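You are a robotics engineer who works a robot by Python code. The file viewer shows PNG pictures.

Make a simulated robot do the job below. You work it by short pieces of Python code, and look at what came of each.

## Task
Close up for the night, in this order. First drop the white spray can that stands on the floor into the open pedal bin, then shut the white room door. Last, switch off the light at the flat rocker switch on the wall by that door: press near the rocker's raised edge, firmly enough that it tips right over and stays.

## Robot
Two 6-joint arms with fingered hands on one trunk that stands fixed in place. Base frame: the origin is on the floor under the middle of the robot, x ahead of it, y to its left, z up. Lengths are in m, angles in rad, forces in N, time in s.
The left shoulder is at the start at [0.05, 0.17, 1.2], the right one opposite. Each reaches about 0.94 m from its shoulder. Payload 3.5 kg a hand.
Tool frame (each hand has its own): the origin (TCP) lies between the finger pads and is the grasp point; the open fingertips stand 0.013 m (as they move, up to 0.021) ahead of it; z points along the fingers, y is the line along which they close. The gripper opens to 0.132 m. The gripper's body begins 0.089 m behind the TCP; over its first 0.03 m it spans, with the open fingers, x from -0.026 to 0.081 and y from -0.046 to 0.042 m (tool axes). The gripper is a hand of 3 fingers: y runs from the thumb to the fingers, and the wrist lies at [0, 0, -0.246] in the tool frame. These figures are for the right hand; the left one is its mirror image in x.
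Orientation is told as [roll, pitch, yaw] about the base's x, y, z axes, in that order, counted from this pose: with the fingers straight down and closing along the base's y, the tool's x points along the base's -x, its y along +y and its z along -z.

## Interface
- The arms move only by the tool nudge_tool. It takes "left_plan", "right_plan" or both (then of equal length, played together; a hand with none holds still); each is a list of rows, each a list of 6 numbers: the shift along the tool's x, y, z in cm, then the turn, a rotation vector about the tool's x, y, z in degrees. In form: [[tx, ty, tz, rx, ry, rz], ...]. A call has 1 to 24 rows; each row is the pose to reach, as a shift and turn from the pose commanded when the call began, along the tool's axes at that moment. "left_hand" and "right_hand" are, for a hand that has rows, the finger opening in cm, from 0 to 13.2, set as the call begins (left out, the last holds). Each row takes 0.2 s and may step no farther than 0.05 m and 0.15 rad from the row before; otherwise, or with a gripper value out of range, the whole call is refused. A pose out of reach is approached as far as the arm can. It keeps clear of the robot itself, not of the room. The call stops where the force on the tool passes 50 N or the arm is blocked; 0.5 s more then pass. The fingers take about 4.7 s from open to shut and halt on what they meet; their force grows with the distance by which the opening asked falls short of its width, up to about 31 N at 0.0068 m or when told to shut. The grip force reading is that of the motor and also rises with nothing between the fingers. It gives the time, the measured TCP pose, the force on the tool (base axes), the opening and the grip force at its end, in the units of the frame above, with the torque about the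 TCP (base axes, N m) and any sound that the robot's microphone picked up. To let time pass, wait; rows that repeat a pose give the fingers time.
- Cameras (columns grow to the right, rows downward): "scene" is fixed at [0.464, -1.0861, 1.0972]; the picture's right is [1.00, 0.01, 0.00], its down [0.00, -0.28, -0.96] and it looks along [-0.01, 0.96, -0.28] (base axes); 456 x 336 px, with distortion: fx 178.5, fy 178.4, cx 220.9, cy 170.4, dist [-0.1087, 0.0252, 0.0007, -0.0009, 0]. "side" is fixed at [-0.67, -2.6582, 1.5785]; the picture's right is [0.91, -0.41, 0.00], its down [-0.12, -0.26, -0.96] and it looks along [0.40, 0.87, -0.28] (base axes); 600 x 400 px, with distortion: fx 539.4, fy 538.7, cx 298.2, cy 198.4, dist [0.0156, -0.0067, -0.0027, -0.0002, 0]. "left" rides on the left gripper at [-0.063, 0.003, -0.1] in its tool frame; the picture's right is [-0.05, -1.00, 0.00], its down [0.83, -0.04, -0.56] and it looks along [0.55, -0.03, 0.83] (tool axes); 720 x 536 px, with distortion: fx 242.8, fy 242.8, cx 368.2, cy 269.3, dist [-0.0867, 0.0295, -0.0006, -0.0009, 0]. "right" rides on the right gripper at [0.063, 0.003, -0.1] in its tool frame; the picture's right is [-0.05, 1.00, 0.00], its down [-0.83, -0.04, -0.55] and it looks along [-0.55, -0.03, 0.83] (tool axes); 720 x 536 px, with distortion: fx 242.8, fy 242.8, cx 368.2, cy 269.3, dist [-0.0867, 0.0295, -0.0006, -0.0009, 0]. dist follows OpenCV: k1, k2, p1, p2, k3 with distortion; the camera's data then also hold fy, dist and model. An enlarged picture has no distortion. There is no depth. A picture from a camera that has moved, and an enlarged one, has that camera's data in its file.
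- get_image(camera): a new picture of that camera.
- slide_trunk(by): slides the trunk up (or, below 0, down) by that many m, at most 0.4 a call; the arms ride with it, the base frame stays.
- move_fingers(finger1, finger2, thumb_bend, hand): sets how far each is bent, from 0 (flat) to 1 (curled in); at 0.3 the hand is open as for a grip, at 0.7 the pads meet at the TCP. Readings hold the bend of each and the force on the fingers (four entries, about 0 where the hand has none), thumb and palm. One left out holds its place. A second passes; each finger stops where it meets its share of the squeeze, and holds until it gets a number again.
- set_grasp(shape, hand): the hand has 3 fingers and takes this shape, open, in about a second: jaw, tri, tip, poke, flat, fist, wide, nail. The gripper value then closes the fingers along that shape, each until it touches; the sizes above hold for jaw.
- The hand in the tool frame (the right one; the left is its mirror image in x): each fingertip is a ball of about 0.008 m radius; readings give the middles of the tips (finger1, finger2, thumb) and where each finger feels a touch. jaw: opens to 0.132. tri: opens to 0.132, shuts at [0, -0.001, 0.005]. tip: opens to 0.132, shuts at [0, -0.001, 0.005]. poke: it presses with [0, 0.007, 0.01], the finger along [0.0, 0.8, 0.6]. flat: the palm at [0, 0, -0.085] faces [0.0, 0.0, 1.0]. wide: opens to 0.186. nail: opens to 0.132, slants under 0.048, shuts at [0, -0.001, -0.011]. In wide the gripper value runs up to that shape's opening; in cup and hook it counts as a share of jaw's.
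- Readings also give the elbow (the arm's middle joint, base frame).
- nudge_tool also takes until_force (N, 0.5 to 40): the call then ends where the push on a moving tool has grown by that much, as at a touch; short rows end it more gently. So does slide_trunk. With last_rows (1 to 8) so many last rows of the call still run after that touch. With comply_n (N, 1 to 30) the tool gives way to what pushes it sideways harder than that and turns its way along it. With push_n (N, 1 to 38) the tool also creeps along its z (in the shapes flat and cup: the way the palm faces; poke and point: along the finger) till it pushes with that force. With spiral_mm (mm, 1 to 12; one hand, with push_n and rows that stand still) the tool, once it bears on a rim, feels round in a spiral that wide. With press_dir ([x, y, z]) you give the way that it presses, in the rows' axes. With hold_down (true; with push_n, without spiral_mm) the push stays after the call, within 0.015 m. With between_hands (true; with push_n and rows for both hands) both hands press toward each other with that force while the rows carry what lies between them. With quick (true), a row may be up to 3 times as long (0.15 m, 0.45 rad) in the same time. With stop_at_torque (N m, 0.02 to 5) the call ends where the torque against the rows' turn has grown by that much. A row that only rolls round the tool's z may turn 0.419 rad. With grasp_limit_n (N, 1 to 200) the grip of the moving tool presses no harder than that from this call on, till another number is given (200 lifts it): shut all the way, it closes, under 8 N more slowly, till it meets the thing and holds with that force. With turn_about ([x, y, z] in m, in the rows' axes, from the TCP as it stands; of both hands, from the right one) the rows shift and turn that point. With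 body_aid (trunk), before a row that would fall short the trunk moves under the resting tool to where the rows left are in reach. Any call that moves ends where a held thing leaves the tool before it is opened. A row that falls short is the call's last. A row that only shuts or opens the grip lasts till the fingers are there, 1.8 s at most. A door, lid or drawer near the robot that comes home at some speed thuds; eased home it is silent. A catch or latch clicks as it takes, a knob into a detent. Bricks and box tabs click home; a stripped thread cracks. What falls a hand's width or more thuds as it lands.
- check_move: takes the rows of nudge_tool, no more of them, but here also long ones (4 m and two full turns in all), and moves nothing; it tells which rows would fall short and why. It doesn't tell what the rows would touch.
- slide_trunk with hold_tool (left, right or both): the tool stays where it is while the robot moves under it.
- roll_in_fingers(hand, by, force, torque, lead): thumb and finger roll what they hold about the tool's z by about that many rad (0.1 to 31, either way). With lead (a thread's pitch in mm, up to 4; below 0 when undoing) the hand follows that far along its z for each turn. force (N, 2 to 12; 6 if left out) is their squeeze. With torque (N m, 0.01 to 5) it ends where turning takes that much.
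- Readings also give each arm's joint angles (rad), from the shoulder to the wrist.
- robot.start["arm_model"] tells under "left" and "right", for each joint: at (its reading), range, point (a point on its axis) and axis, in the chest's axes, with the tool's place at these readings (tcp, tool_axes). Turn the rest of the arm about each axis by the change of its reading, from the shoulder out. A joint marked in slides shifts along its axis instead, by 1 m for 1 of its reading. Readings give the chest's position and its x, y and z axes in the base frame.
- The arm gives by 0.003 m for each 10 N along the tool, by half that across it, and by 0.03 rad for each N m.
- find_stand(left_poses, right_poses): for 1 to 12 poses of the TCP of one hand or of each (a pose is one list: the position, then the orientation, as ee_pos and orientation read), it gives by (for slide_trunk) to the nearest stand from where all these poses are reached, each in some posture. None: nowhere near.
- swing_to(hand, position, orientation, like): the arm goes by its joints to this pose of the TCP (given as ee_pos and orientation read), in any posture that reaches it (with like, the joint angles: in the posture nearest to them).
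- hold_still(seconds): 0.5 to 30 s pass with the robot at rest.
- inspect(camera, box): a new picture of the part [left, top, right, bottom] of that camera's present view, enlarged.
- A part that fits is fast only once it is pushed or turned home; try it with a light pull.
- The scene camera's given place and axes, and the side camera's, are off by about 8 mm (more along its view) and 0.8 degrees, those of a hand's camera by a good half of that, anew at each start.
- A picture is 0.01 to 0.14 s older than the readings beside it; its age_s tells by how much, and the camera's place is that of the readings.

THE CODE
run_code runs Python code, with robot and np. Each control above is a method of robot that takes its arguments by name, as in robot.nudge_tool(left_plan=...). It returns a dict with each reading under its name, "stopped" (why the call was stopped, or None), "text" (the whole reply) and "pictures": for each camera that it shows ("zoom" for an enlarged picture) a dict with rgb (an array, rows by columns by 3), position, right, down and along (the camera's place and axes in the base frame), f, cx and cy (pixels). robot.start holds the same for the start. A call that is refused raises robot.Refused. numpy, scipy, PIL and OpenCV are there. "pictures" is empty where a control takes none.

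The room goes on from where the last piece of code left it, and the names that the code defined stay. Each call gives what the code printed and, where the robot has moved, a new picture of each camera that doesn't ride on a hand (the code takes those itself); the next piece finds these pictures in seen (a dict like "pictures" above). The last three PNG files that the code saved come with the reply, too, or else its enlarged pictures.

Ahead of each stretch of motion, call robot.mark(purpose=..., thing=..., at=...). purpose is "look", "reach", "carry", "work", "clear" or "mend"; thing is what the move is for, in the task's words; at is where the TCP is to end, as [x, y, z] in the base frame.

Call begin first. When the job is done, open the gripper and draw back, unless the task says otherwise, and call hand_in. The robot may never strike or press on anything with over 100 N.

Request:
begin()

```text
The code runs in /workdir/runs/start0.
clock: 0.0
left_ee_pos: [0.6831, 0.1711, 1.0904]
left_orientation: [-0.001, 0.0, 0.0]
left_ft_force: [1.4, 0.0, 0.1]
left_moment: [-0.03, 0.0, -0.02]
left_finger_gap: 0.1318
left_gripper_force: 0.0
left_shape: jaw
left_bend: [0.3, 0.3, 0.3]
left_finger forces: [0.0, 0.0, 0.0, 0.0, 0.0, 0.1]
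left_fingertips: [[-0.0116, 0.0734, 0.0051], [0.0123, 0.0746, 0.0049], [0.0, -0.0749, 0.0043]]
left_joint angles: [0.0, 1.787, 0.0, 0.227, 0.0, -1.787, 1.571]
left_elbow: [0.5843, 0.1691, 1.3176]
right_ee_pos: [0.6821, -0.1696, 1.0791]
right_orientation: [0.001, -0.001, 0.0]
right_ft_force: [0.2, -0.7, 0.3]
right_moment: [-0.01, -0.06, 0.01]
right_finger_gap: 0.1318
right_gripper_force: 0.1
right_shape: jaw
right_bend: [0.3, 0.3, 0.3]
right_finger forces: [0.0, 0.0, 0.0, 0.0, 0.0, 0.1]
right_fingertips: [[0.0124, 0.074, 0.0051], [-0.0119, 0.0738, 0.0051], [0.0003, -0.0751, 0.004]]
right_joint angles: [0.0, 1.768, 0.0, 0.225, 0.0, -1.768, -1.571]
right_elbow: [0.5844, -0.1705, 1.3081]
trunk travel left (down, up): [-0.685, 0.025]
chest position: [0.0011, 0.0, 1.1996]
chest axes: [[1.0, 0.0, -0.0004], [0.0, 1.0, 0.0], [0.0004, 0.0, 1.0]]
at 0 s; pictures: scene, side
```

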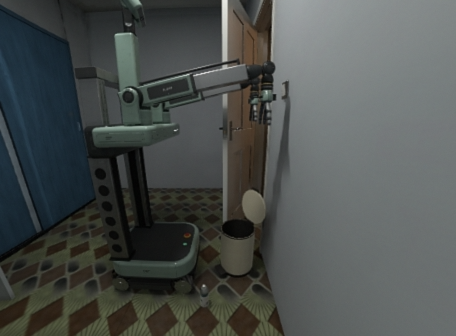

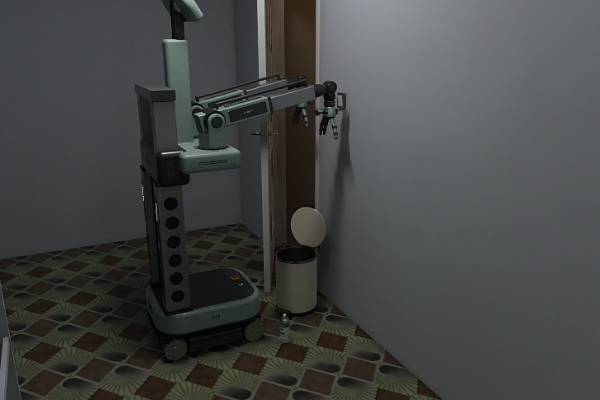

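```python
import json
from PIL import Image
print({k:v for k,v in robot.start.items() if k not in('pictures','text')})
def save(p,name,s=1):
    im=Image.fromarray(np.asarray(p['rgb']).astype(np.uint8))
    if s!=1: im=im.resize((int(im.width*s),int(im.height*s)),Image.LANCZOS)
    im.save(name)
L0=robot.get_image(camera='left')['pictures']['left']
R0=robot.get_image(camera='right')['pictures']['right']
print({k:v for k,v in L0.items() if k!='rgb'})
print({k:v for k,v in R0.items() if k!='rgb'})
save(L0,'l.png',1.5);save(R0,'r.png',1.5)
save(robot.start['pictures']['scene'],'s.png',3)
```

```text
{'stopped': None, 'clock': 0.0, 'left_ee_pos': [0.6831, 0.1711, 1.0904], 'left_orientation': [-0.001, 0.0, 0.0], 'left_ft_force': [1.4, 0.0, 0.1], 'left_moment': [-0.03, 0.0, -0.02], 'left_finger_gap': 0.1318, 'left_gripper_force': 0.0, 'left_shape': 'jaw', 'left_bend': [0.3, 0.3, 0.3], 'left_finger forces': [0.0, 0.0, 0.0, 0.0, 0.0, 0.1], 'left_fingertips': [[-0.0116, 0.0734, 0.0051], [0.0123, 0.0746, 0.0049], [0.0, -0.0749, 0.0043]], 'left_joint angles': [0.0, 1.787, 0.0, 0.227, 0.0, -1.787, 1.571], 'left_elbow': [0.5843, 0.1691, 1.3176], 'right_ee_pos': [0.6821, -0.1696, 1.0791], 'right_orientation': [0.001, -0.001, 0.0], 'right_ft_force': [0.2, -0.7, 0.3], 'right_moment': [-0.01, -0.06, 0.01], 'right_finger_gap': 0.1318, 'right_gripper_force': 0.1, 'right_shape': 'jaw', 'right_bend': [0.3, 0.3, 0.3], 'right_finger forces': [0.0, 0.0, 0.0, 0.0, 0.0, 0.1], 'right_fingertips': [[0.0124, 0.074, 0.0051], [-0.0119, 0.0738, 0.0051], [0.0003, -0.0751, 0.004]], 'right_joint angles': [0.0, 1.768, 0.0, 0.225, 0.0, -1.768, -1.571], 'right_elbow': [0.5844, -0.1705, 1.3081], 'trunk travel left (down, up)': [-0.685, 0.025], 'chest position': [0.0011, 0.0, 1.1996], 'chest axes': [[1.0, 0.0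, -0.0004], [0.0, 1.0, 0.0], [0.0004, 0.0, 1.0]], 'arm_model': {'left': {'at': [0.0, 1.78739, 0.00017, 0.22759, 0.0, -1.78757, 1.5708], 'range': [[-1.8675, 1.8675], [0.66323, 2.40855], [0.0, 0.0], [0.0, 0.27925], [-2.86234, 2.86234], [-2.00713, 2.00713], [-3.00197, 3.00197]], 'point': [[0.0496, 0.17, -0.1293], [0.0495, 0.17, 0.0007], [0.3425, 0.17, 0.0653], [0.5842, 0.17, 0.1186], [0.5842, 0.17, 0.1186], [0.6819, 0.17, 0.1402], [0.6819, 0.17, 0.0752]], 'axis': [[-0.0004, 0.0, 1.0], [0.0, -1.0, 0.0], [0.0, 0.0, 0.0], [0.9765, 0.0, 0.2154], [-0.9765, 0.0, -0.2154], [0.0, -1.0, 0.0], [-0.0004, 0.0, 1.0]], 'slides': [False, False, False, True, False, False, False], 'tcp': [0.6819, 0.17, -0.1062], 'tool_axes': [[-1.0, 0.0, -0.0004], [0.0, 1.0, 0.0], [0.0004, 0.0, -1.0]]}, 'right': {'at': [0.0, 1.76872, 0.0, 0.22462, 0.0, -1.76872, -1.5708], 'range': [[-1.8675, 1.8675], [0.66323, 2.40855], [0.0, 0.0], [0.0, 0.27925], [-2.86234, 2.86234], [-2.00713, 2.00713], [-3.00197, 3.00197]], 'point': [[0.0496, -0.17, -0.1293], [0.0495, -0.17, 0.0007], [0.3436, -0.17, 0.0598], [0.5834, -0.17, 0.108], [0.5834, -0.17, 0.108], [0.6814, -0.17, 0.1277], [0.6815, -0.17, 0.0627]], 'axis': [[0.0004, 0.0, -1.0], [0.0, -1.0, 0.0], [0.0, 0.0, 0.0], [0.9804, 0.0, 0.1971], [0.9804, 0.0, 0.1971], [0.0, -1.0, 0.0], [0.0004, 0.0, -1.0]], 'slides': [False, False, False, True, False, False, False], 'tcp': [0.6815, -0.17, -0.1186], 'tool_axes': [[-1.0, 0.0001, -0.0004], [0.0001, 1.0, 0.0], [0.0004, 0.0, -1.0]]}}}
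{'position': array([0.7454, 0.1732, 1.1926]), 'right': array([ 0.0513, -0.9987,  0.001 ]), 'down': array([-0.8301, -0.0421,  0.5561]), 'along': array([-0.5554, -0.0293, -0.8311]), 'f': 242.8, 'cx': 368.2, 'cy': 269.3, 'fy': 242.8, 'dist': array([-0.0867,  0.0295, -0.0006, -0.0009,  0.    ]), 'model': 'radial', 'age_s': 0.018}
{'position': array([ 0.622 , -0.1664,  1.1798]), 'right': array([0.0531, 0.9985, 0.    ]), 'down': array([ 0.8315, -0.0442,  0.5539]), 'along': array([ 0.5531, -0.0294, -0.8326]), 'f': 242.8, 'cx': 368.2, 'cy': 269.3, 'fy': 242.8, 'dist': array([-0.0867,  0.0295, -0.0006, -0.0009,  0.    ]), 'model': 'radial', 'age_s': 0.032}
at 0 s; pictures: l.png, r.png, s.png
```

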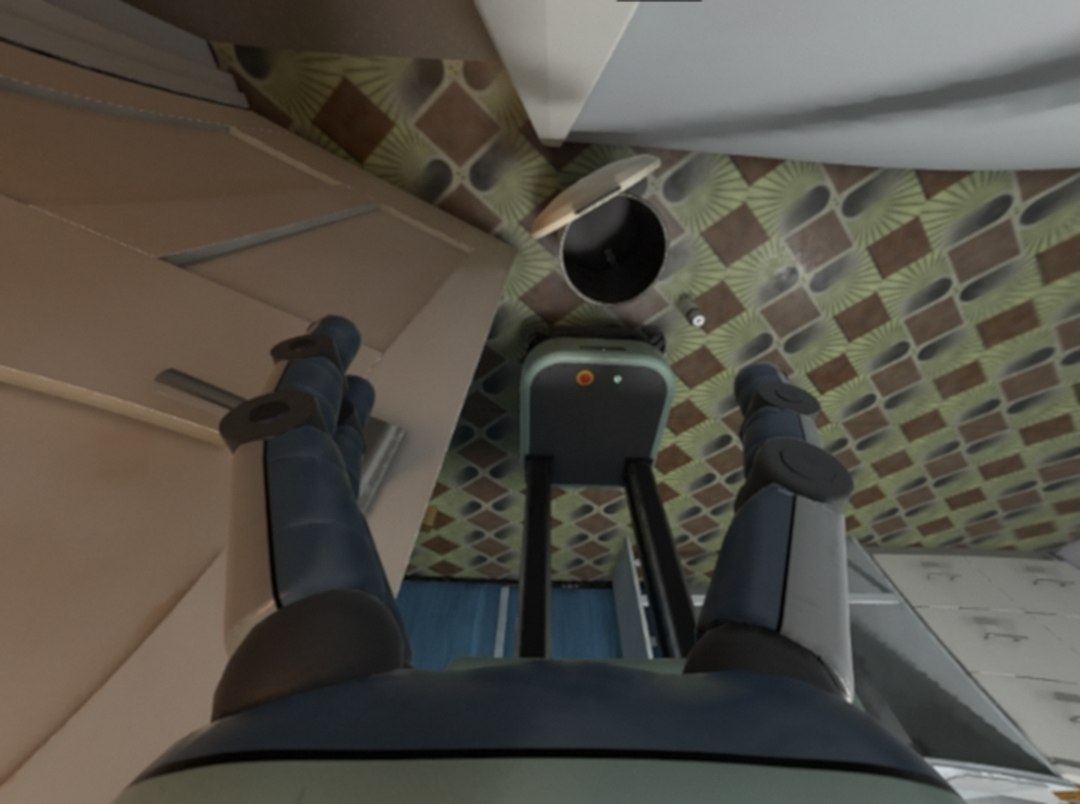

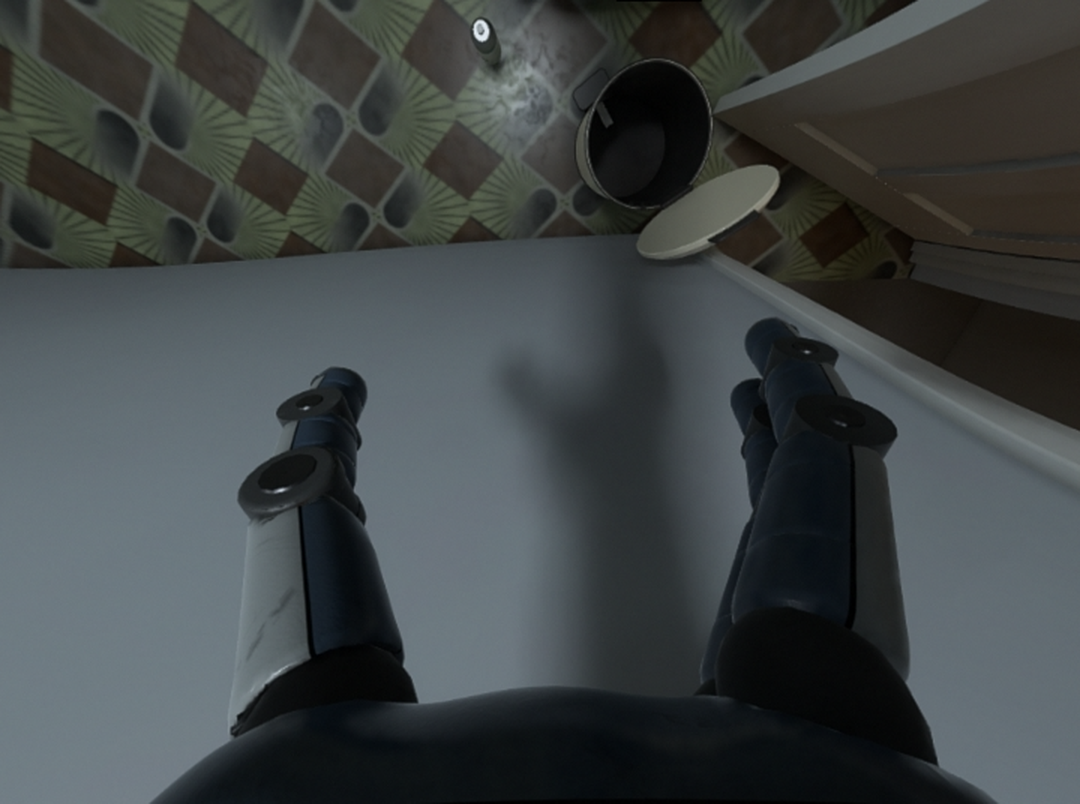

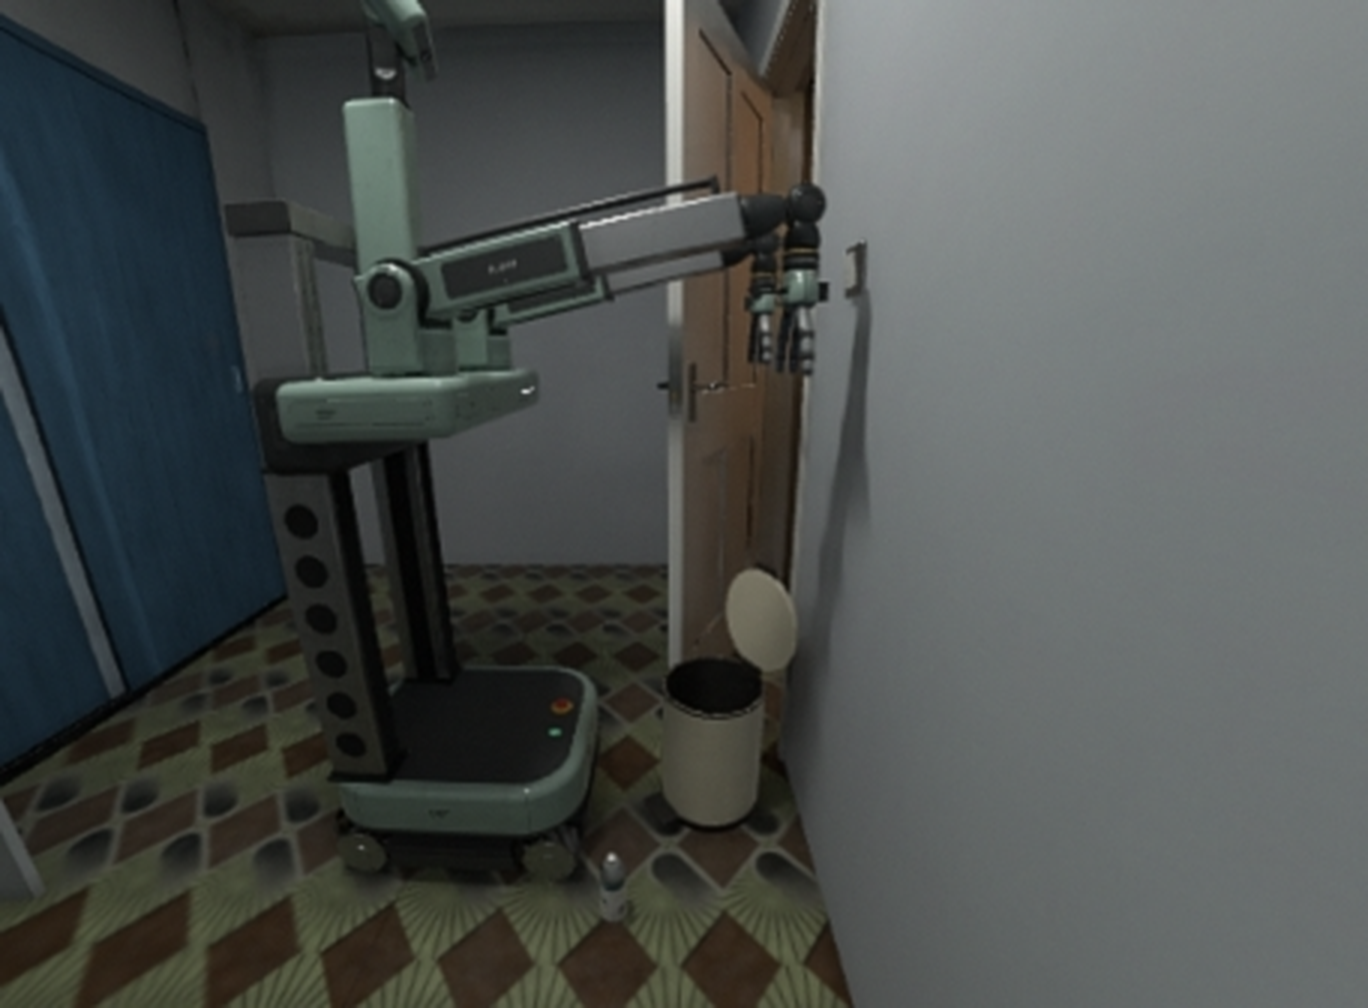

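```python
def insp(cam,box,name=None,s=1):
    r=robot.inspect(camera=cam,box=box)
    p=r['pictures']['zoom']
    if name: save(p,name,s)
    return p
Z={}
Z['sc_floor']=insp('scene',[180,180,300,320],'a.png')
Z['si_floor']=insp('side',[240,195,360,355],'b.png')
Z['si_top']=insp('side',[230,50,370,160],'c.png')
for k,p in Z.items(): print(k,p['rgb'].shape,{k:v for k,v in p.items() if k!='rgb'})
```

```text
sc_floor (334, 456, 3) {'position': array([ 0.464 , -1.0861,  1.0972]), 'right': array([0.9999, 0.0101, 0.    ]), 'down': array([ 0.0029, -0.2837, -0.9589]), 'along': array([-0.0096,  0.9588, -0.2837]), 'f': 386.2, 'cx': 181.5, 'cy': -20.9, 'age_s': 0.049}
si_floor (396, 600, 3) {'position': array([-0.67  , -2.6582,  1.5785]), 'right': array([ 0.9108, -0.413 ,  0.    ]), 'down': array([-0.1172, -0.2584, -0.9589]), 'along': array([ 0.396 ,  0.8733, -0.2837]), 'f': 1331.0, 'cx': 295.4, 'cy': 8.2, 'age_s': 0.083}
si_top (396, 600, 3) {'position': array([-0.67  , -2.6582,  1.5785]), 'right': array([ 0.9108, -0.413 ,  0.    ]), 'down': array([-0.1172, -0.2584, -0.9589]), 'along': array([ 0.396 ,  0.8733, -0.2837]), 'f': 1945.1, 'cx': 293.4, 'cy': 534.0, 'age_s': 0.083}
at 0 s; pictures: a.png, b.png, c.png
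```

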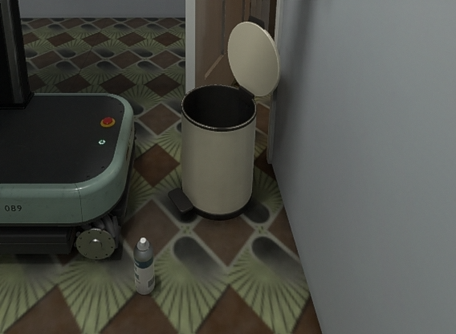

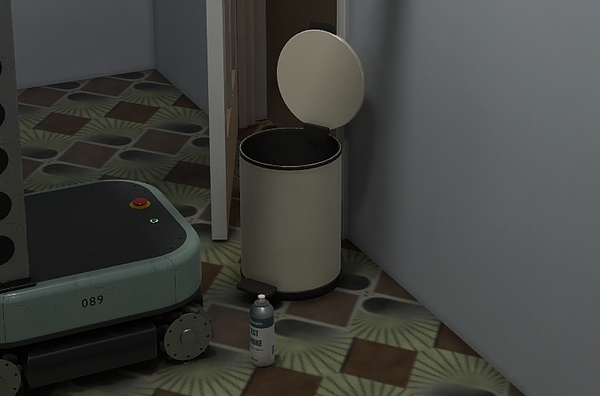

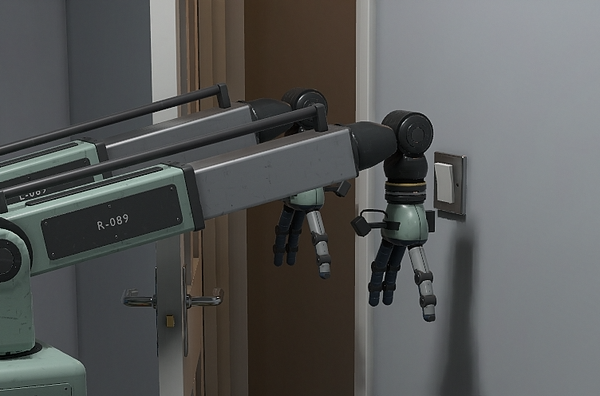

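```python
Z['si_can']=insp('side',[255,305,315,350],'a.png',1.5)
Z['sc_can']=insp('scene',[180,275,230,315],'b.png',2)
Z['r_can']=insp('right',[280,0,380,70],'c.png',1.3)
for k,p in Z.items(): print(k,p['rgb'].shape,{k:v for k,v in p.items() if k in('f','cx','cy')})
```

```text
sc_floor (334, 456, 3) {'f': 386.2, 'cx': 181.5, 'cy': -20.9}
si_floor (396, 600, 3) {'f': 1331.0, 'cx': 295.4, 'cy': 8.2}
si_top (396, 600, 3) {'f': 1945.1, 'cx': 293.4, 'cy': 534.0}
si_can (396, 600, 3) {'f': 4731.4, 'cx': 415.8, 'cy': -937.4}
sc_can (334, 456, 3) {'f': 1269.2, 'cx': 348.5, 'cy': -772.3}
r_can (540, 720, 3) {'f': 1641.1, 'cx': 632.7, 'cy': 1939.9}
at 0 s; pictures: a.png, b.png, c.png
```

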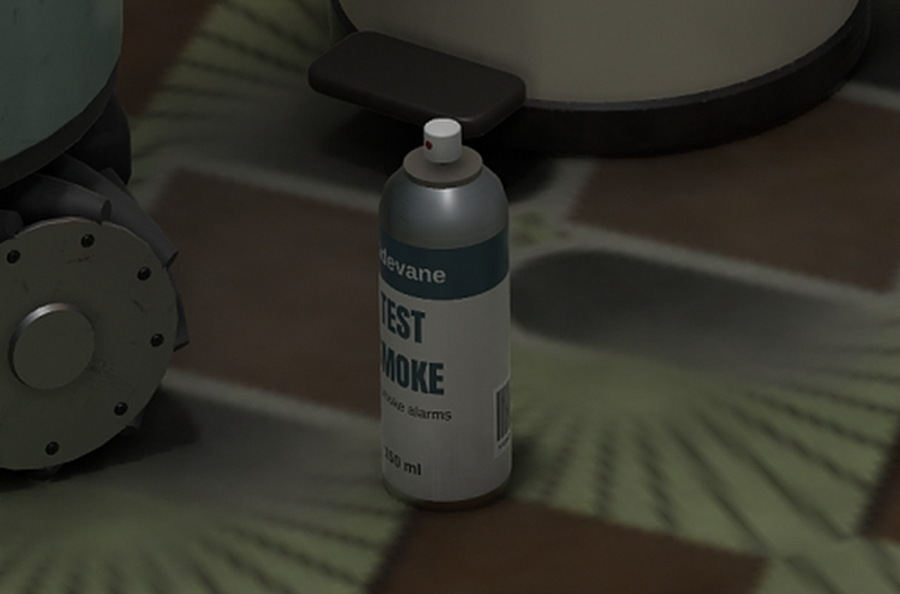

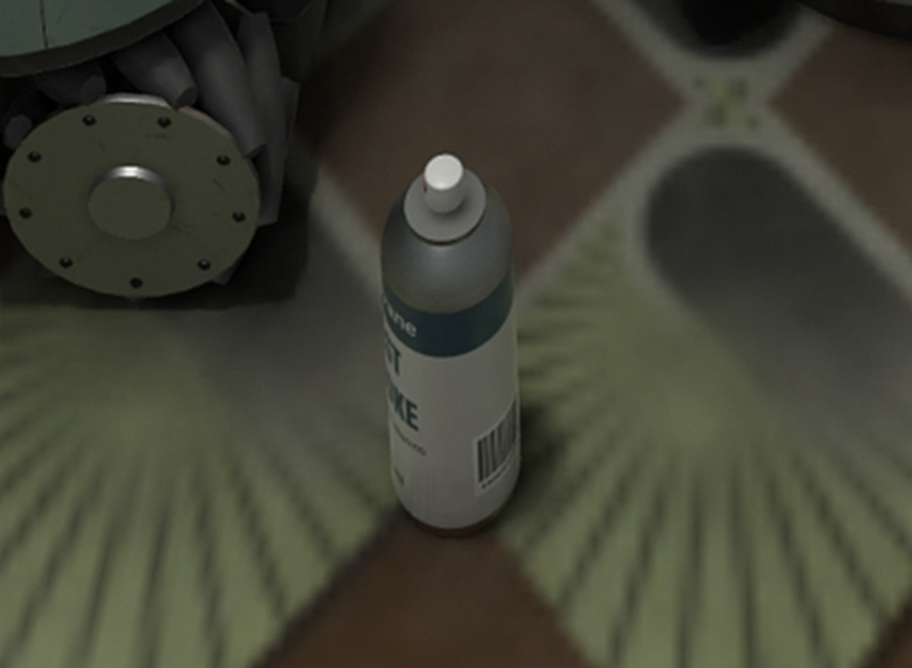

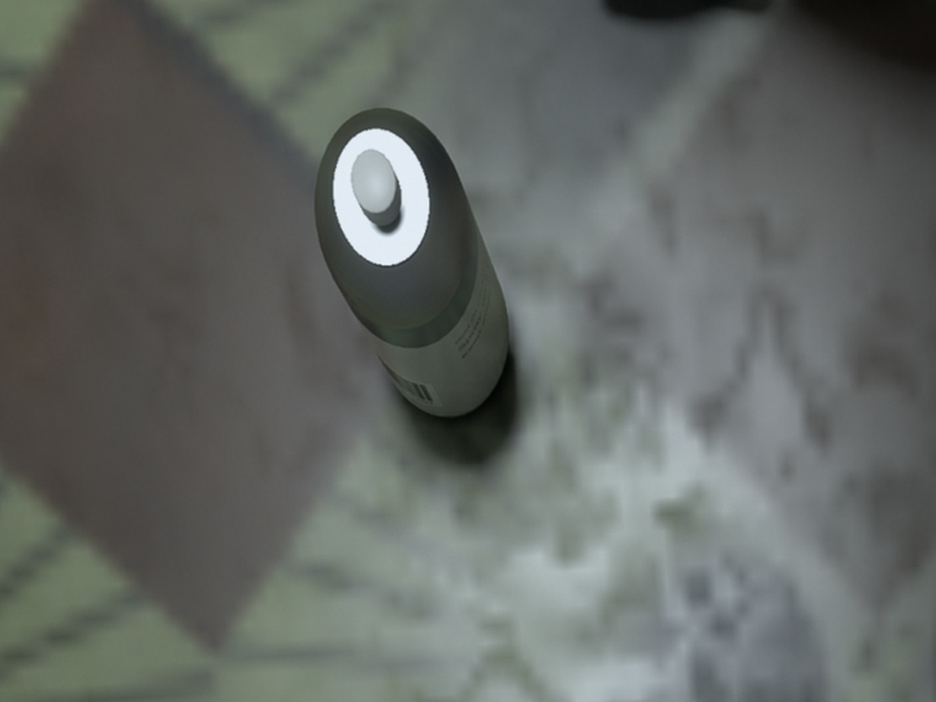

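```python
Z['si_sw']=insp('side',[320,85,365,115],'a.png',1.5)
Z['sc_sw']=insp('scene',[265,75,305,105],'b.png',2)
Z['sc_h']=insp('scene',[205,105,275,155],'c.png',2)
for k,p in Z.items(): print(k,p['rgb'].shape,{k:v for k,v in p.items() if k in('f','cx','cy')})
```

```text
sc_floor (334, 456, 3) {'f': 386.2, 'cx': 181.5, 'cy': -20.9}
si_floor (396, 600, 3) {'f': 1331.0, 'cx': 295.4, 'cy': 8.2}
si_top (396, 600, 3) {'f': 1945.1, 'cx': 293.4, 'cy': 534.0}
si_can (396, 600, 3) {'f': 4731.4, 'cx': 415.8, 'cy': -937.4}
sc_can (334, 456, 3) {'f': 1269.2, 'cx': 348.5, 'cy': -772.3}
r_can (540, 720, 3) {'f': 1641.1, 'cx': 632.7, 'cy': 1939.9}
si_sw (396, 600, 3) {'f': 7123.1, 'cx': -283.9, 'cy': 1495.9}
sc_sw (334, 456, 3) {'f': 1742.9, 'cx': -427.9, 'cy': 987.8}
sc_h (334, 456, 3) {'f': 1136.1, 'cx': 102.3, 'cy': 429.7}
at 0 s; pictures: a.png, b.png, c.png
```

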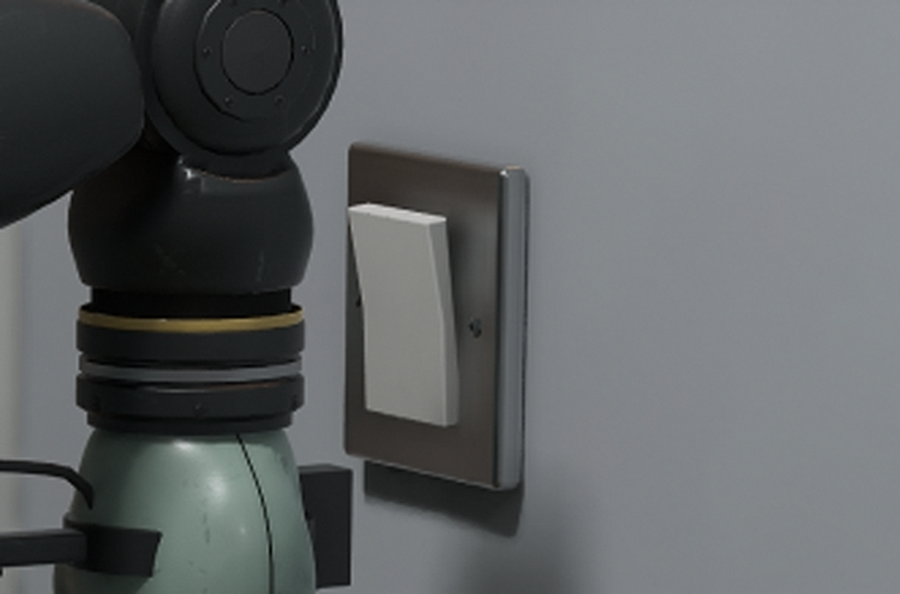

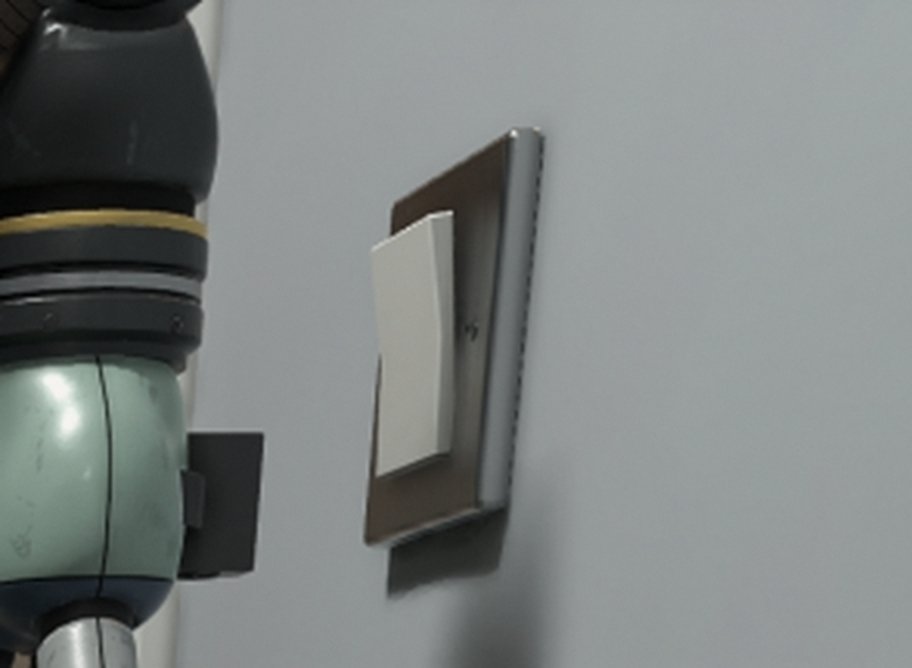

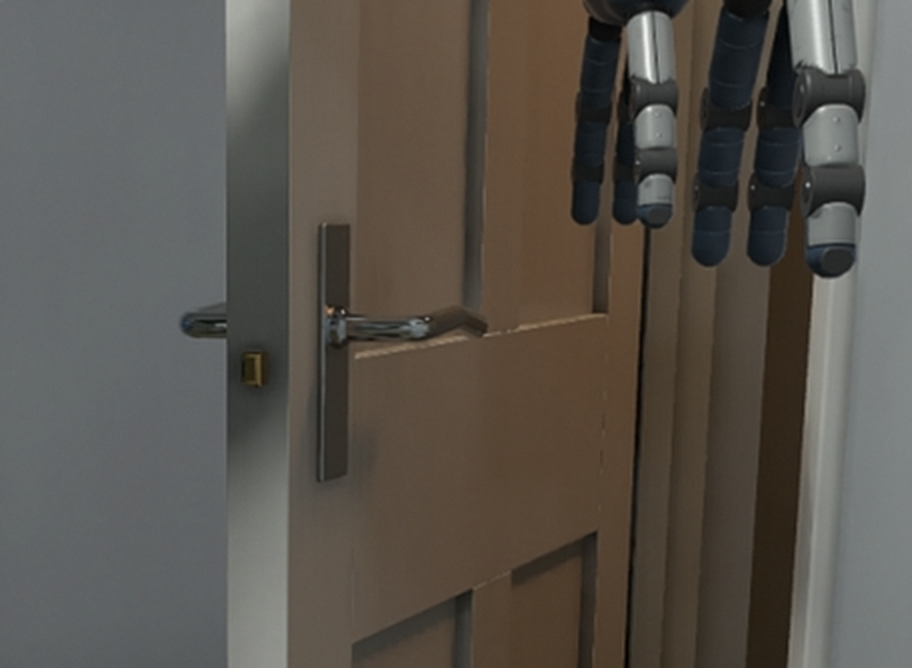

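```python
import cv2
from scipy.spatial.transform import Rotation as Rot
from scipy.optimize import least_squares
np.set_printoptions(precision=4,suppress=True,linewidth=160)
def camR(p): 
    M=np.array([p['right'],p['down'],p['along']],float).T
    U,S,Vt=np.linalg.svd(M); return U@Vt
def ray(p,u,v,s=1):
    # u,v in picture scaled by s
    u=(u+0.5)/s-0.5; v=(v+0.5)/s-0.5
    f=p['f'];fy=p.get('fy',f)
    if 'dist' in p and p['dist'] is not None:
        K=np.array([[f,0,p['cx']],[0,fy,p['cy']],[0,0,1.]])
        x,y=cv2.undistortPointsIter(np.array([[[u,v]]],float),K,np.array(p['dist'],float),None,None,(3,100,1e-9))[0,0]
    else: x,y=(u-p['cx'])/f,(v-p['cy'])/fy
    d=camR(p)@np.array([x,y,1.]); return np.array(p['position'],float),d/np.linalg.norm(d)
def proj(p,X,s=1):
    X=np.atleast_2d(X); c=(X-np.array(p['position']))@camR(p)
    f=p['f'];fy=p.get('fy',f)
    K=np.array([[f,0,p['cx']],[0,fy,p['cy']],[0,0,1.]])
    d=np.array(p['dist'],float) if 'dist' in p else np.zeros(5)
    uv=cv2.projectPoints(c.astype(float),np.zeros(3),np.zeros(3),K,d)[0][:,0]
    return (uv+0.5)*s-0.5
def tri(*rays):
    A=np.zeros((3,3));b=np.zeros(3)
    for o,d in rays:
        M=np.eye(3)-np.outer(d,d);A+=M;b+=M@o
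    X=np.linalg.solve(A,b)
    return X,np.array([np.linalg.norm(np.cross(X-o,d)) for o,d in rays])
def onz(r,z): o,d=r; return o+d*(z-o[2])/d[2]
def onx(r,x): o,d=r; return o+d*(x-o[0])/d[0]
r1=ray(Z['si_can'],442,126,1.5);r2=ray(Z['sc_can'],443,171,2);r3=ray(Z['r_can'],373,180,1.3);r4=ray(L0,699,321,1.5)
print('can top',tri(r1,r2),tri(r1,r2,r3,r4),tri(r2,r3),tri(r3,r4))
print('can base',onz(ray(Z['si_can'],447,484,1.5),0),onz(ray(Z['sc_can'],457,480,2),0))
print('rocker top near',tri(ray(Z['si_sw'],430,224,1.5),ray(Z['sc_sw'],431,215,2)))
print('rocker top far',tri(ray(Z['si_sw'],349,208,1.5),ray(Z['sc_sw'],372,250,2)))
print('rocker bot near',tri(ray(Z['si_sw'],446,427,1.5),ray(Z['sc_sw'],437,454,2)))
print('rocker bot far',tri(ray(Z['si_sw'],366,408,1.5),ray(Z['sc_sw'],377,477,2)))
print('plate top near',tri(ray(Z['si_sw'],503,168,1.5),ray(Z['sc_sw'],511,131,2)))
print('plate bot far',tri(ray(Z['si_sw'],345,453,1.5),ray(Z['sc_sw'],365,544,2)))
Z['l_door']=insp('left',[0,0,400,300],'a.png',1.5)
Z['r_door']=insp('right',[360,0,720,270],'b.png',1.5)
Z['si_h']=insp('side',[240,110,310,160],'c.png',1.5)
```

```text
can top (array([ 0.3409, -0.2912,  0.1572]), array([0.0212, 0.0212])) (array([ 0.3535, -0.2939,  0.1525]), array([0.0335, 0.0118, 0.0098, 0.0209])) (array([ 0.3547, -0.3037,  0.1454]), array([0.001, 0.001])) (array([ 0.3522, -0.3109,  0.1058]), array([0.0068, 0.0068]))
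can base [ 0.3317 -0.2723  0.    ] [ 0.3572 -0.3203  0.    ]
rocker top near (array([ 0.7967, -0.0243,  1.2819]), array([0.0127, 0.0127]))
rocker top far (array([0.7974, 0.0253, 1.2818]), array([0.0123, 0.0123]))
rocker bot near (array([ 0.8114, -0.0074,  1.2234]), array([0.0119, 0.0119]))
rocker bot far (array([0.8111, 0.0408, 1.2234]), array([0.0112, 0.0112]))
plate top near (array([ 0.8082, -0.0459,  1.2984]), array([0.0132, 0.0132]))
plate bot far (array([0.8177, 0.0659, 1.2075]), array([0.0108, 0.0108]))
at 0 s; pictures: a.png, b.png, c.png
```

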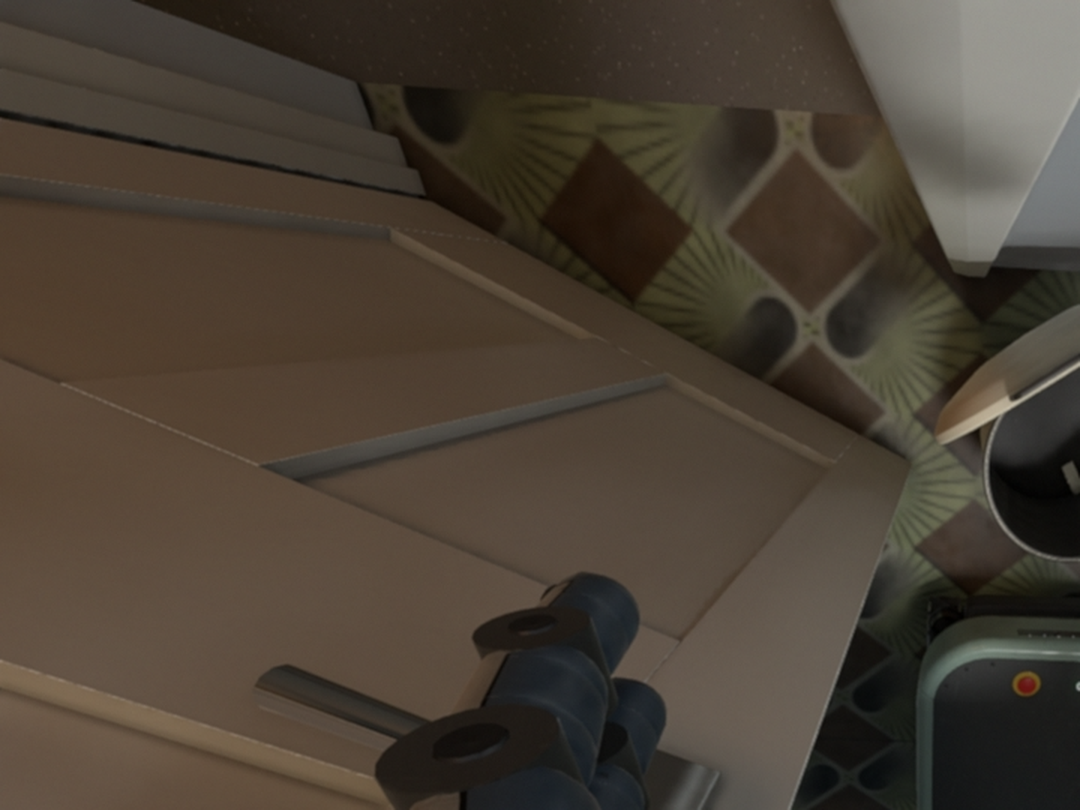

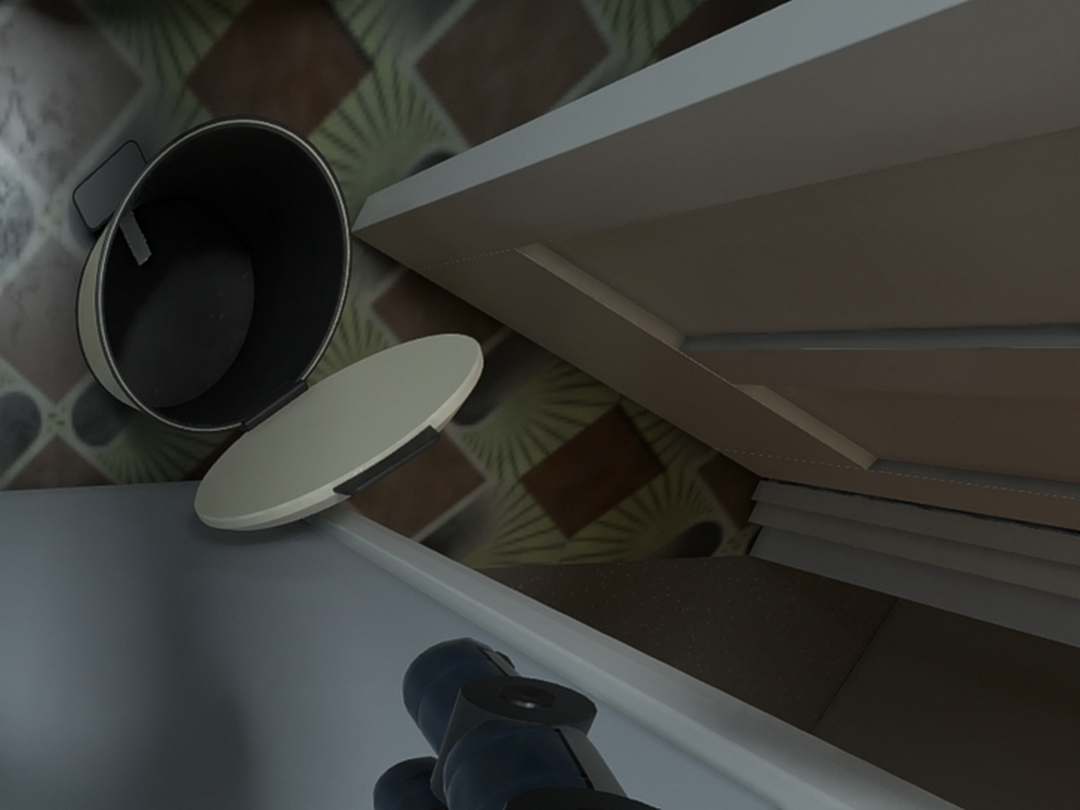

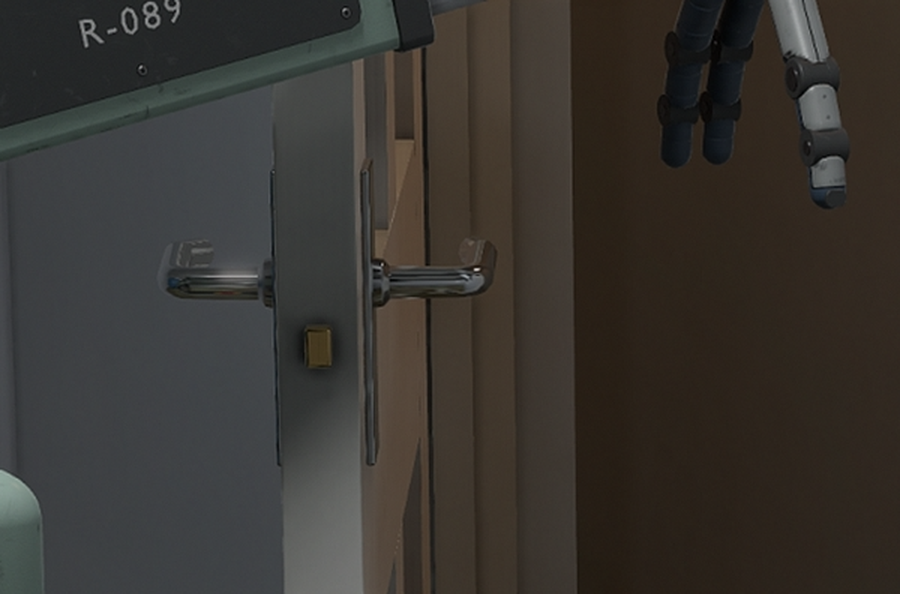

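```python
Z['l_floor']=insp('left',[300,70,540,250])
Z['r_floor']=insp('right',[240,0,500,195])
Z['sc_floor2']=insp('scene',[170,245,294,336])
Z['si_floor2']=insp('side',[240,280,390,380])
def ortho(p,z=0,x0=0.15,x1=0.95,y0=-0.6,y1=0.4,res=0.002):
    xs=np.arange(x1,x0,-res);ys=np.arange(y1,y0,-res)
    X,Y=np.meshgrid(xs,ys,indexing='ij')
    uv=proj(p,np.stack([X.ravel(),Y.ravel(),np.full(X.size,z)],1)).reshape(*X.shape,2).astype(np.float32)
    im=cv2.remap(np.asarray(p['rgb']).astype(np.uint8),uv[...,0],uv[...,1],cv2.INTER_LINEAR)
    return np.clip(im*1.8,0,255).astype(np.uint8)
o=[ortho(Z[k]) for k in('l_floor','r_floor','sc_floor2','si_floor2')]
Image.fromarray(np.vstack([np.hstack(o[:2]),np.hstack(o[2:])])).save('a.png')
save(Z['l_floor'],'b.png',1.5);save(Z['r_floor'],'c.png',1.5)
```

```text
at 0 s; pictures: a.png, b.png, c.png
```

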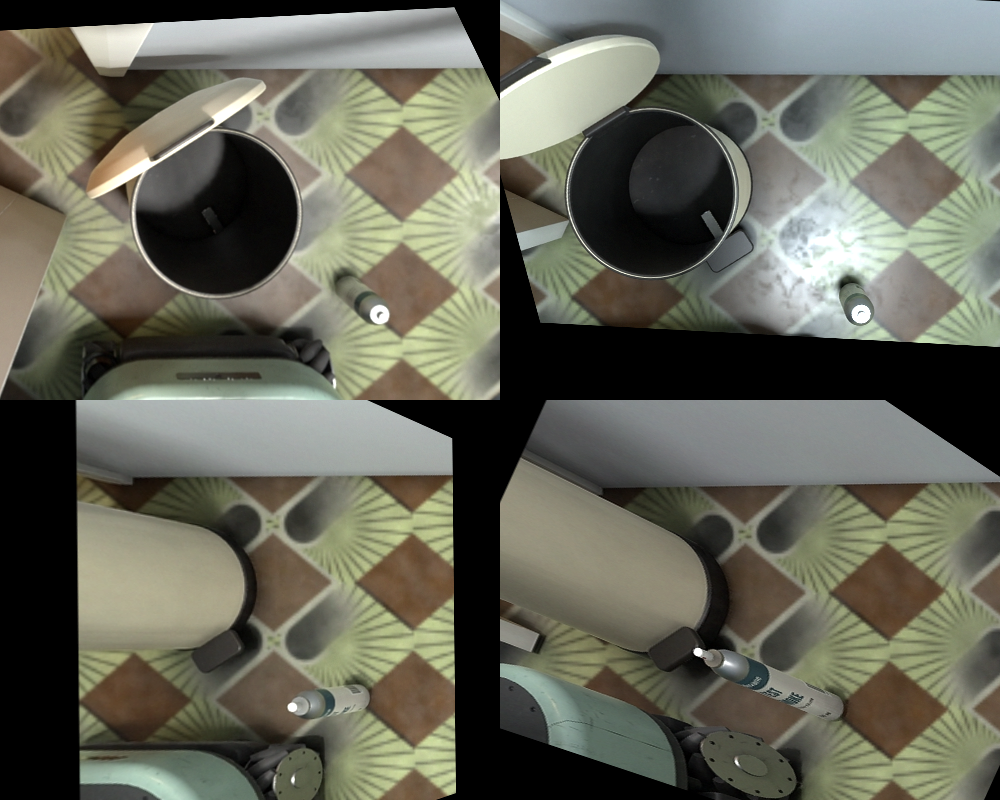

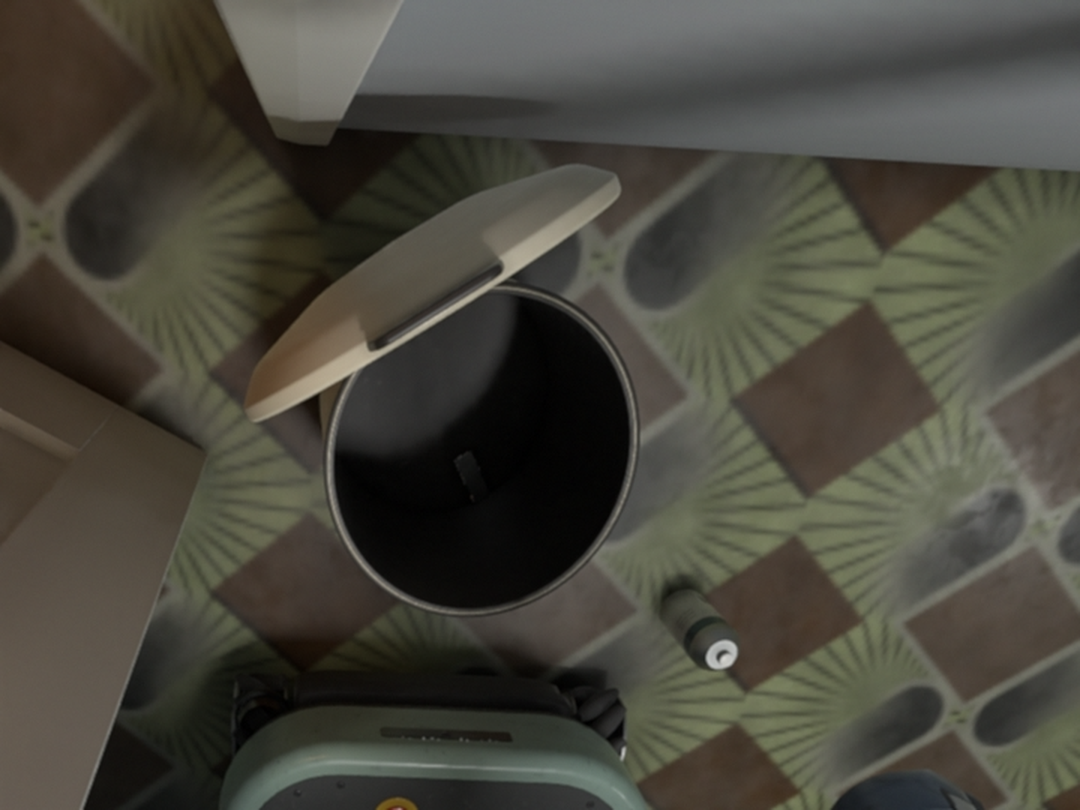

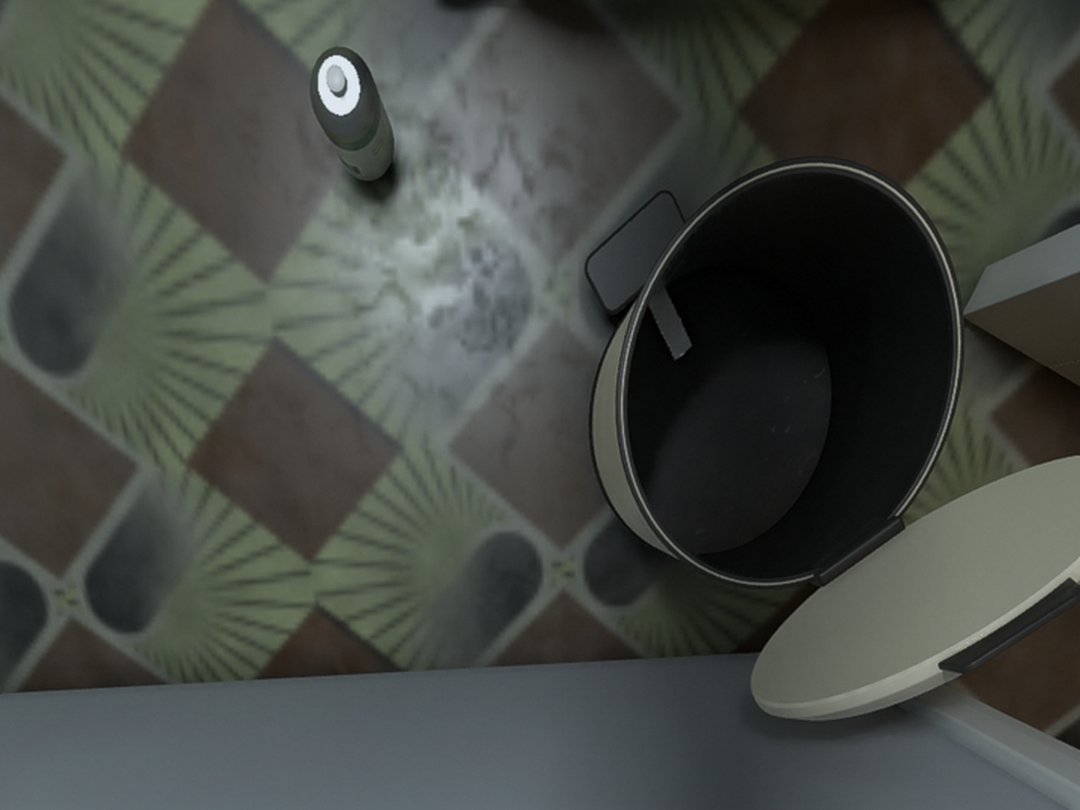

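```python
def oray(k,u,v):
    X=np.array([0.95-v*0.002,0.4-u*0.002,0]);o=np.array(Z[k]['position']);d=X-o;return o,d/np.linalg.norm(d)
obs=[] # (cam, ptname, ray)
def add(c,n,r): obs.append((c,n,r))
for n,l,r,sc,si in [('fA',(263,117),(266,122),(273,123),(245,133)),('fT',(401,127),(405,131),(413,133),(385,141)),('fB',(400,230),(404,235),(413,236),(387,243)),('fL',(346,178),(348,183),(355,184),(330,193))]:
    add('l',n,oray('l_floor',*l));add('r',n,oray('r_floor',*r));add('sc',n,oray('sc_floor2',*sc));add('si',n,oray('si_floor2',*si))
add('si','can',r1);add('sc','can',r2);add('r','can',r3);add('l','can',ray(Z['l_floor'],725,658,1.5))
for n,a,b in [('rtn',(430,224),(431,215)),('rtf',(349,208),(372,250)),('rbn',(446,427),(437,454)),('rbf',(366,408),(377,477)),('ptn',(503,168),(511,131)),('pbf',(345,453),(365,544))]:
    add('si',n,ray(Z['si_sw'],*a,1.5));add('sc',n,ray(Z['sc_sw'],*b,2))
add('si','latch',ray(Z['si_h'],319,347,1.5));add('sc','latch',ray(Z['sc_h'],253,369,2))
add('si','hp_top',ray(Z['si_h'],367,162,1.5));add('sc','hp_top',ray(Z['sc_h'],325,225,2))
add('si','hp_bot',ray(Z['si_h'],372,464,1.5));add('sc','hp_bot',ray(Z['sc_h'],323,480,2))
add('l','doorc',ray(Z['l_floor'],206,451,1.5));add('r','doorc',ray(Z['r_floor'],964,315,1.5));add('si','doorc',ray(Z['si_floor'],227,240))
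known={'Lt':(0.6831,0.0962,1.0861),'L1':(0.6947,0.2445,1.0853),'L2':(0.6708,0.2457,1.0855),'Rt':(0.6818,-0.2447,1.0751),'R1':(0.6697,-0.0956,1.074),'R2':(0.694,-0.0958,1.074)}
for n,uv in [('L2',(676,153)),('L1',(718,150)),('Lt',(829,192))]: add('si',n,ray(Z['si_h'],*uv,1.5))
for n,uv in [('L2',(585,211)),('L1',(626,211)),('Lt',(655,209)),('R1',(710,248)),('R2',(766,248)),('Rt',(830,253))]: add('sc',n,ray(Z['sc_h'],*uv,2))
for n,uv in [('R1',(374,300)),('R2',(387,299)),('Rt',(429,315))]: add('si',n,ray(Z['si_top'],*uv))
cams=['l','r','sc','si']
names=sorted({n for c,n,r in obs if n not in known})
X0=np.array([tri(*[r for c,m,r in obs if m==n])[0] for n in names])
def res(x):
    C=x[:24].reshape(4,6);P=dict(zip(names,x[24:].reshape(-1,3)));P.update({k:np.array(v) for k,v in known.items()})
    out=[]
    for c,n,(o,d) in obs:
        i=cams.index(c);dd=Rot.from_rotvec(C[i,3:]).apply(d);v=P[n]-o-C[i,:3]
        out+=list(np.cross(v,dd)/0.0015)
    for n in names:
        if n[0]=='f': out.append(P[n][2]/0.0005)
    for i in range(4):
        s=0.55 if i<2 else 1
        out+=list(C[i,:3]/(0.006*s))+list(C[i,3:]/(0.009*s))
    return np.array(out)
sol=least_squares(res,np.r_[np.zeros(24),X0.ravel()])
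CC=dict(zip(cams,sol.x[:24].reshape(4,6)));PP=dict(zip(names,sol.x[24:].reshape(-1,3)))
print(sol.cost,CC);[print(k,v) for k,v in PP.items()]
def cor(p,c):
    q=dict(p);Rr=Rot.from_rotvec(CC[c][3:])
    q['position']=np.array(p['position'])+CC[c][:3]
    for k in('right','down','along'): q[k]=Rr.apply(p[k])
    return q
ZC={k:cor(p,k.split('_')[0]) for k,p in Z.items()}
# bin rim fit
rim=[ray(ZC['l_floor'],*uv,1.5) for uv in [(328,470),(636,435),(470,612),(590,322),(365,565),(585,560)]]+[ray(ZC['r_floor'],*uv,1.5) for uv in [(820,162),(959,320),(622,400),(770,582),(690,222),(930,470)]]
def rr(x): return [np.linalg.norm(onz(r,x[2])[:2]-x[:2])-x[3] for r in rim]
s=least_squares(rr,[0.58,0.03,0.35,0.12]);print('bin',s.x,s.fun)
BIN=s.x
print('lid tab',tri(ray(ZC['l_floor'],370,345,1.5),ray(ZC['r_door'],432,428,1.5)),tri(ray(ZC['l_floor'],501,266,1.5),ray(ZC['r_door'],334,490,1.5)))
print('hinge bottom',tri(ray(ZC['l_door'],427,199,1.5),ray(ZC['r_door'],762,479,1.5)),onz(ray(ZC['l_door'],427,199,1.5),0.008))
print('frame',[onz(ray(ZC['l_floor'],*uv,1.5),0) for uv in [(276,138),(300,144),(328,144),(338,128),(1000,167)]])
print('frame hinge',[onz(ray(ZC['l_door'],*uv,1.5),0) for uv in [(418,170),(408,169),(398,138),(374,130),(358,82),(880,114)]])
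```

```text
24.474326462388085 {'l': array([-0.0025, -0.0005,  0.0042, -0.0058,  0.0051,  0.0023]), 'r': array([ 0.0006, -0.0007,  0.0017, -0.0024, -0.001 ,  0.0008]), 'sc': array([ 0.0017,  0.0092, -0.0021,  0.0023,  0.0005, -0.0047]), 'si': array([-0.0017,  0.001 , -0.0036, -0.0033,  0.0011, -0.0153])}
can [ 0.3609 -0.3041  0.159 ]
doorc [0.5116 0.2613 0.0023]
fA [ 0.7084 -0.1354 -0.0001]
fB [ 0.4826 -0.4133 -0.    ]
fL [ 0.5863 -0.301   0.0001]
fT [ 0.6887 -0.414  -0.0001]
hp_bot [0.5292 0.305  0.9284]
hp_top [0.5292 0.3075 1.079 ]
latch [0.4861 0.2664 0.9975]
pbf [ 0.7908 -0.0592  1.2013]
ptn [ 0.7914 -0.1401  1.2861]
rbf [ 0.7864 -0.0781  1.2159]
rbn [ 0.7866 -0.1222  1.2158]
rtf [ 0.7795 -0.0786  1.2705]
rtn [ 0.7791 -0.1237  1.2704]
bin [0.5814 0.0194 0.344  0.1202] [ 0.0006 -0.0001  0.     -0.0005 -0.0004  0.0006 -0.0007 -0.0011 -0.0001 -0.0004  0.0007  0.0014]
lid tab (array([0.6846, 0.1308, 0.5926]), array([0.0018, 0.0018])) (array([0.7241, 0.0667, 0.5892]), array([0.0026, 0.0026]))
hinge bottom (array([ 0.8443,  0.9771, -0.0083]), array([0.0069, 0.0069])) [0.8368 0.9694 0.008 ]
frame [array([0.7922, 0.1951, 0.    ]), array([0.7888, 0.1722, 0.    ]), array([0.7903, 0.1457, 0.    ]), array([0.8029, 0.1371, 0.    ]), array([ 0.8073, -0.501 ,  0.    ])]
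frame hinge [array([0.8695, 0.9736, 0.    ]), array([0.8699, 0.9875, 0.    ]), array([0.9028, 0.9866, 0.    ]), array([0.9094, 1.0164, 0.    ]), array([0.9573, 1.0149, 0.    ]), array([0.9648, 0.3049, 0.    ])]
at 0 s; pictures: none, as the robot has not moved
```

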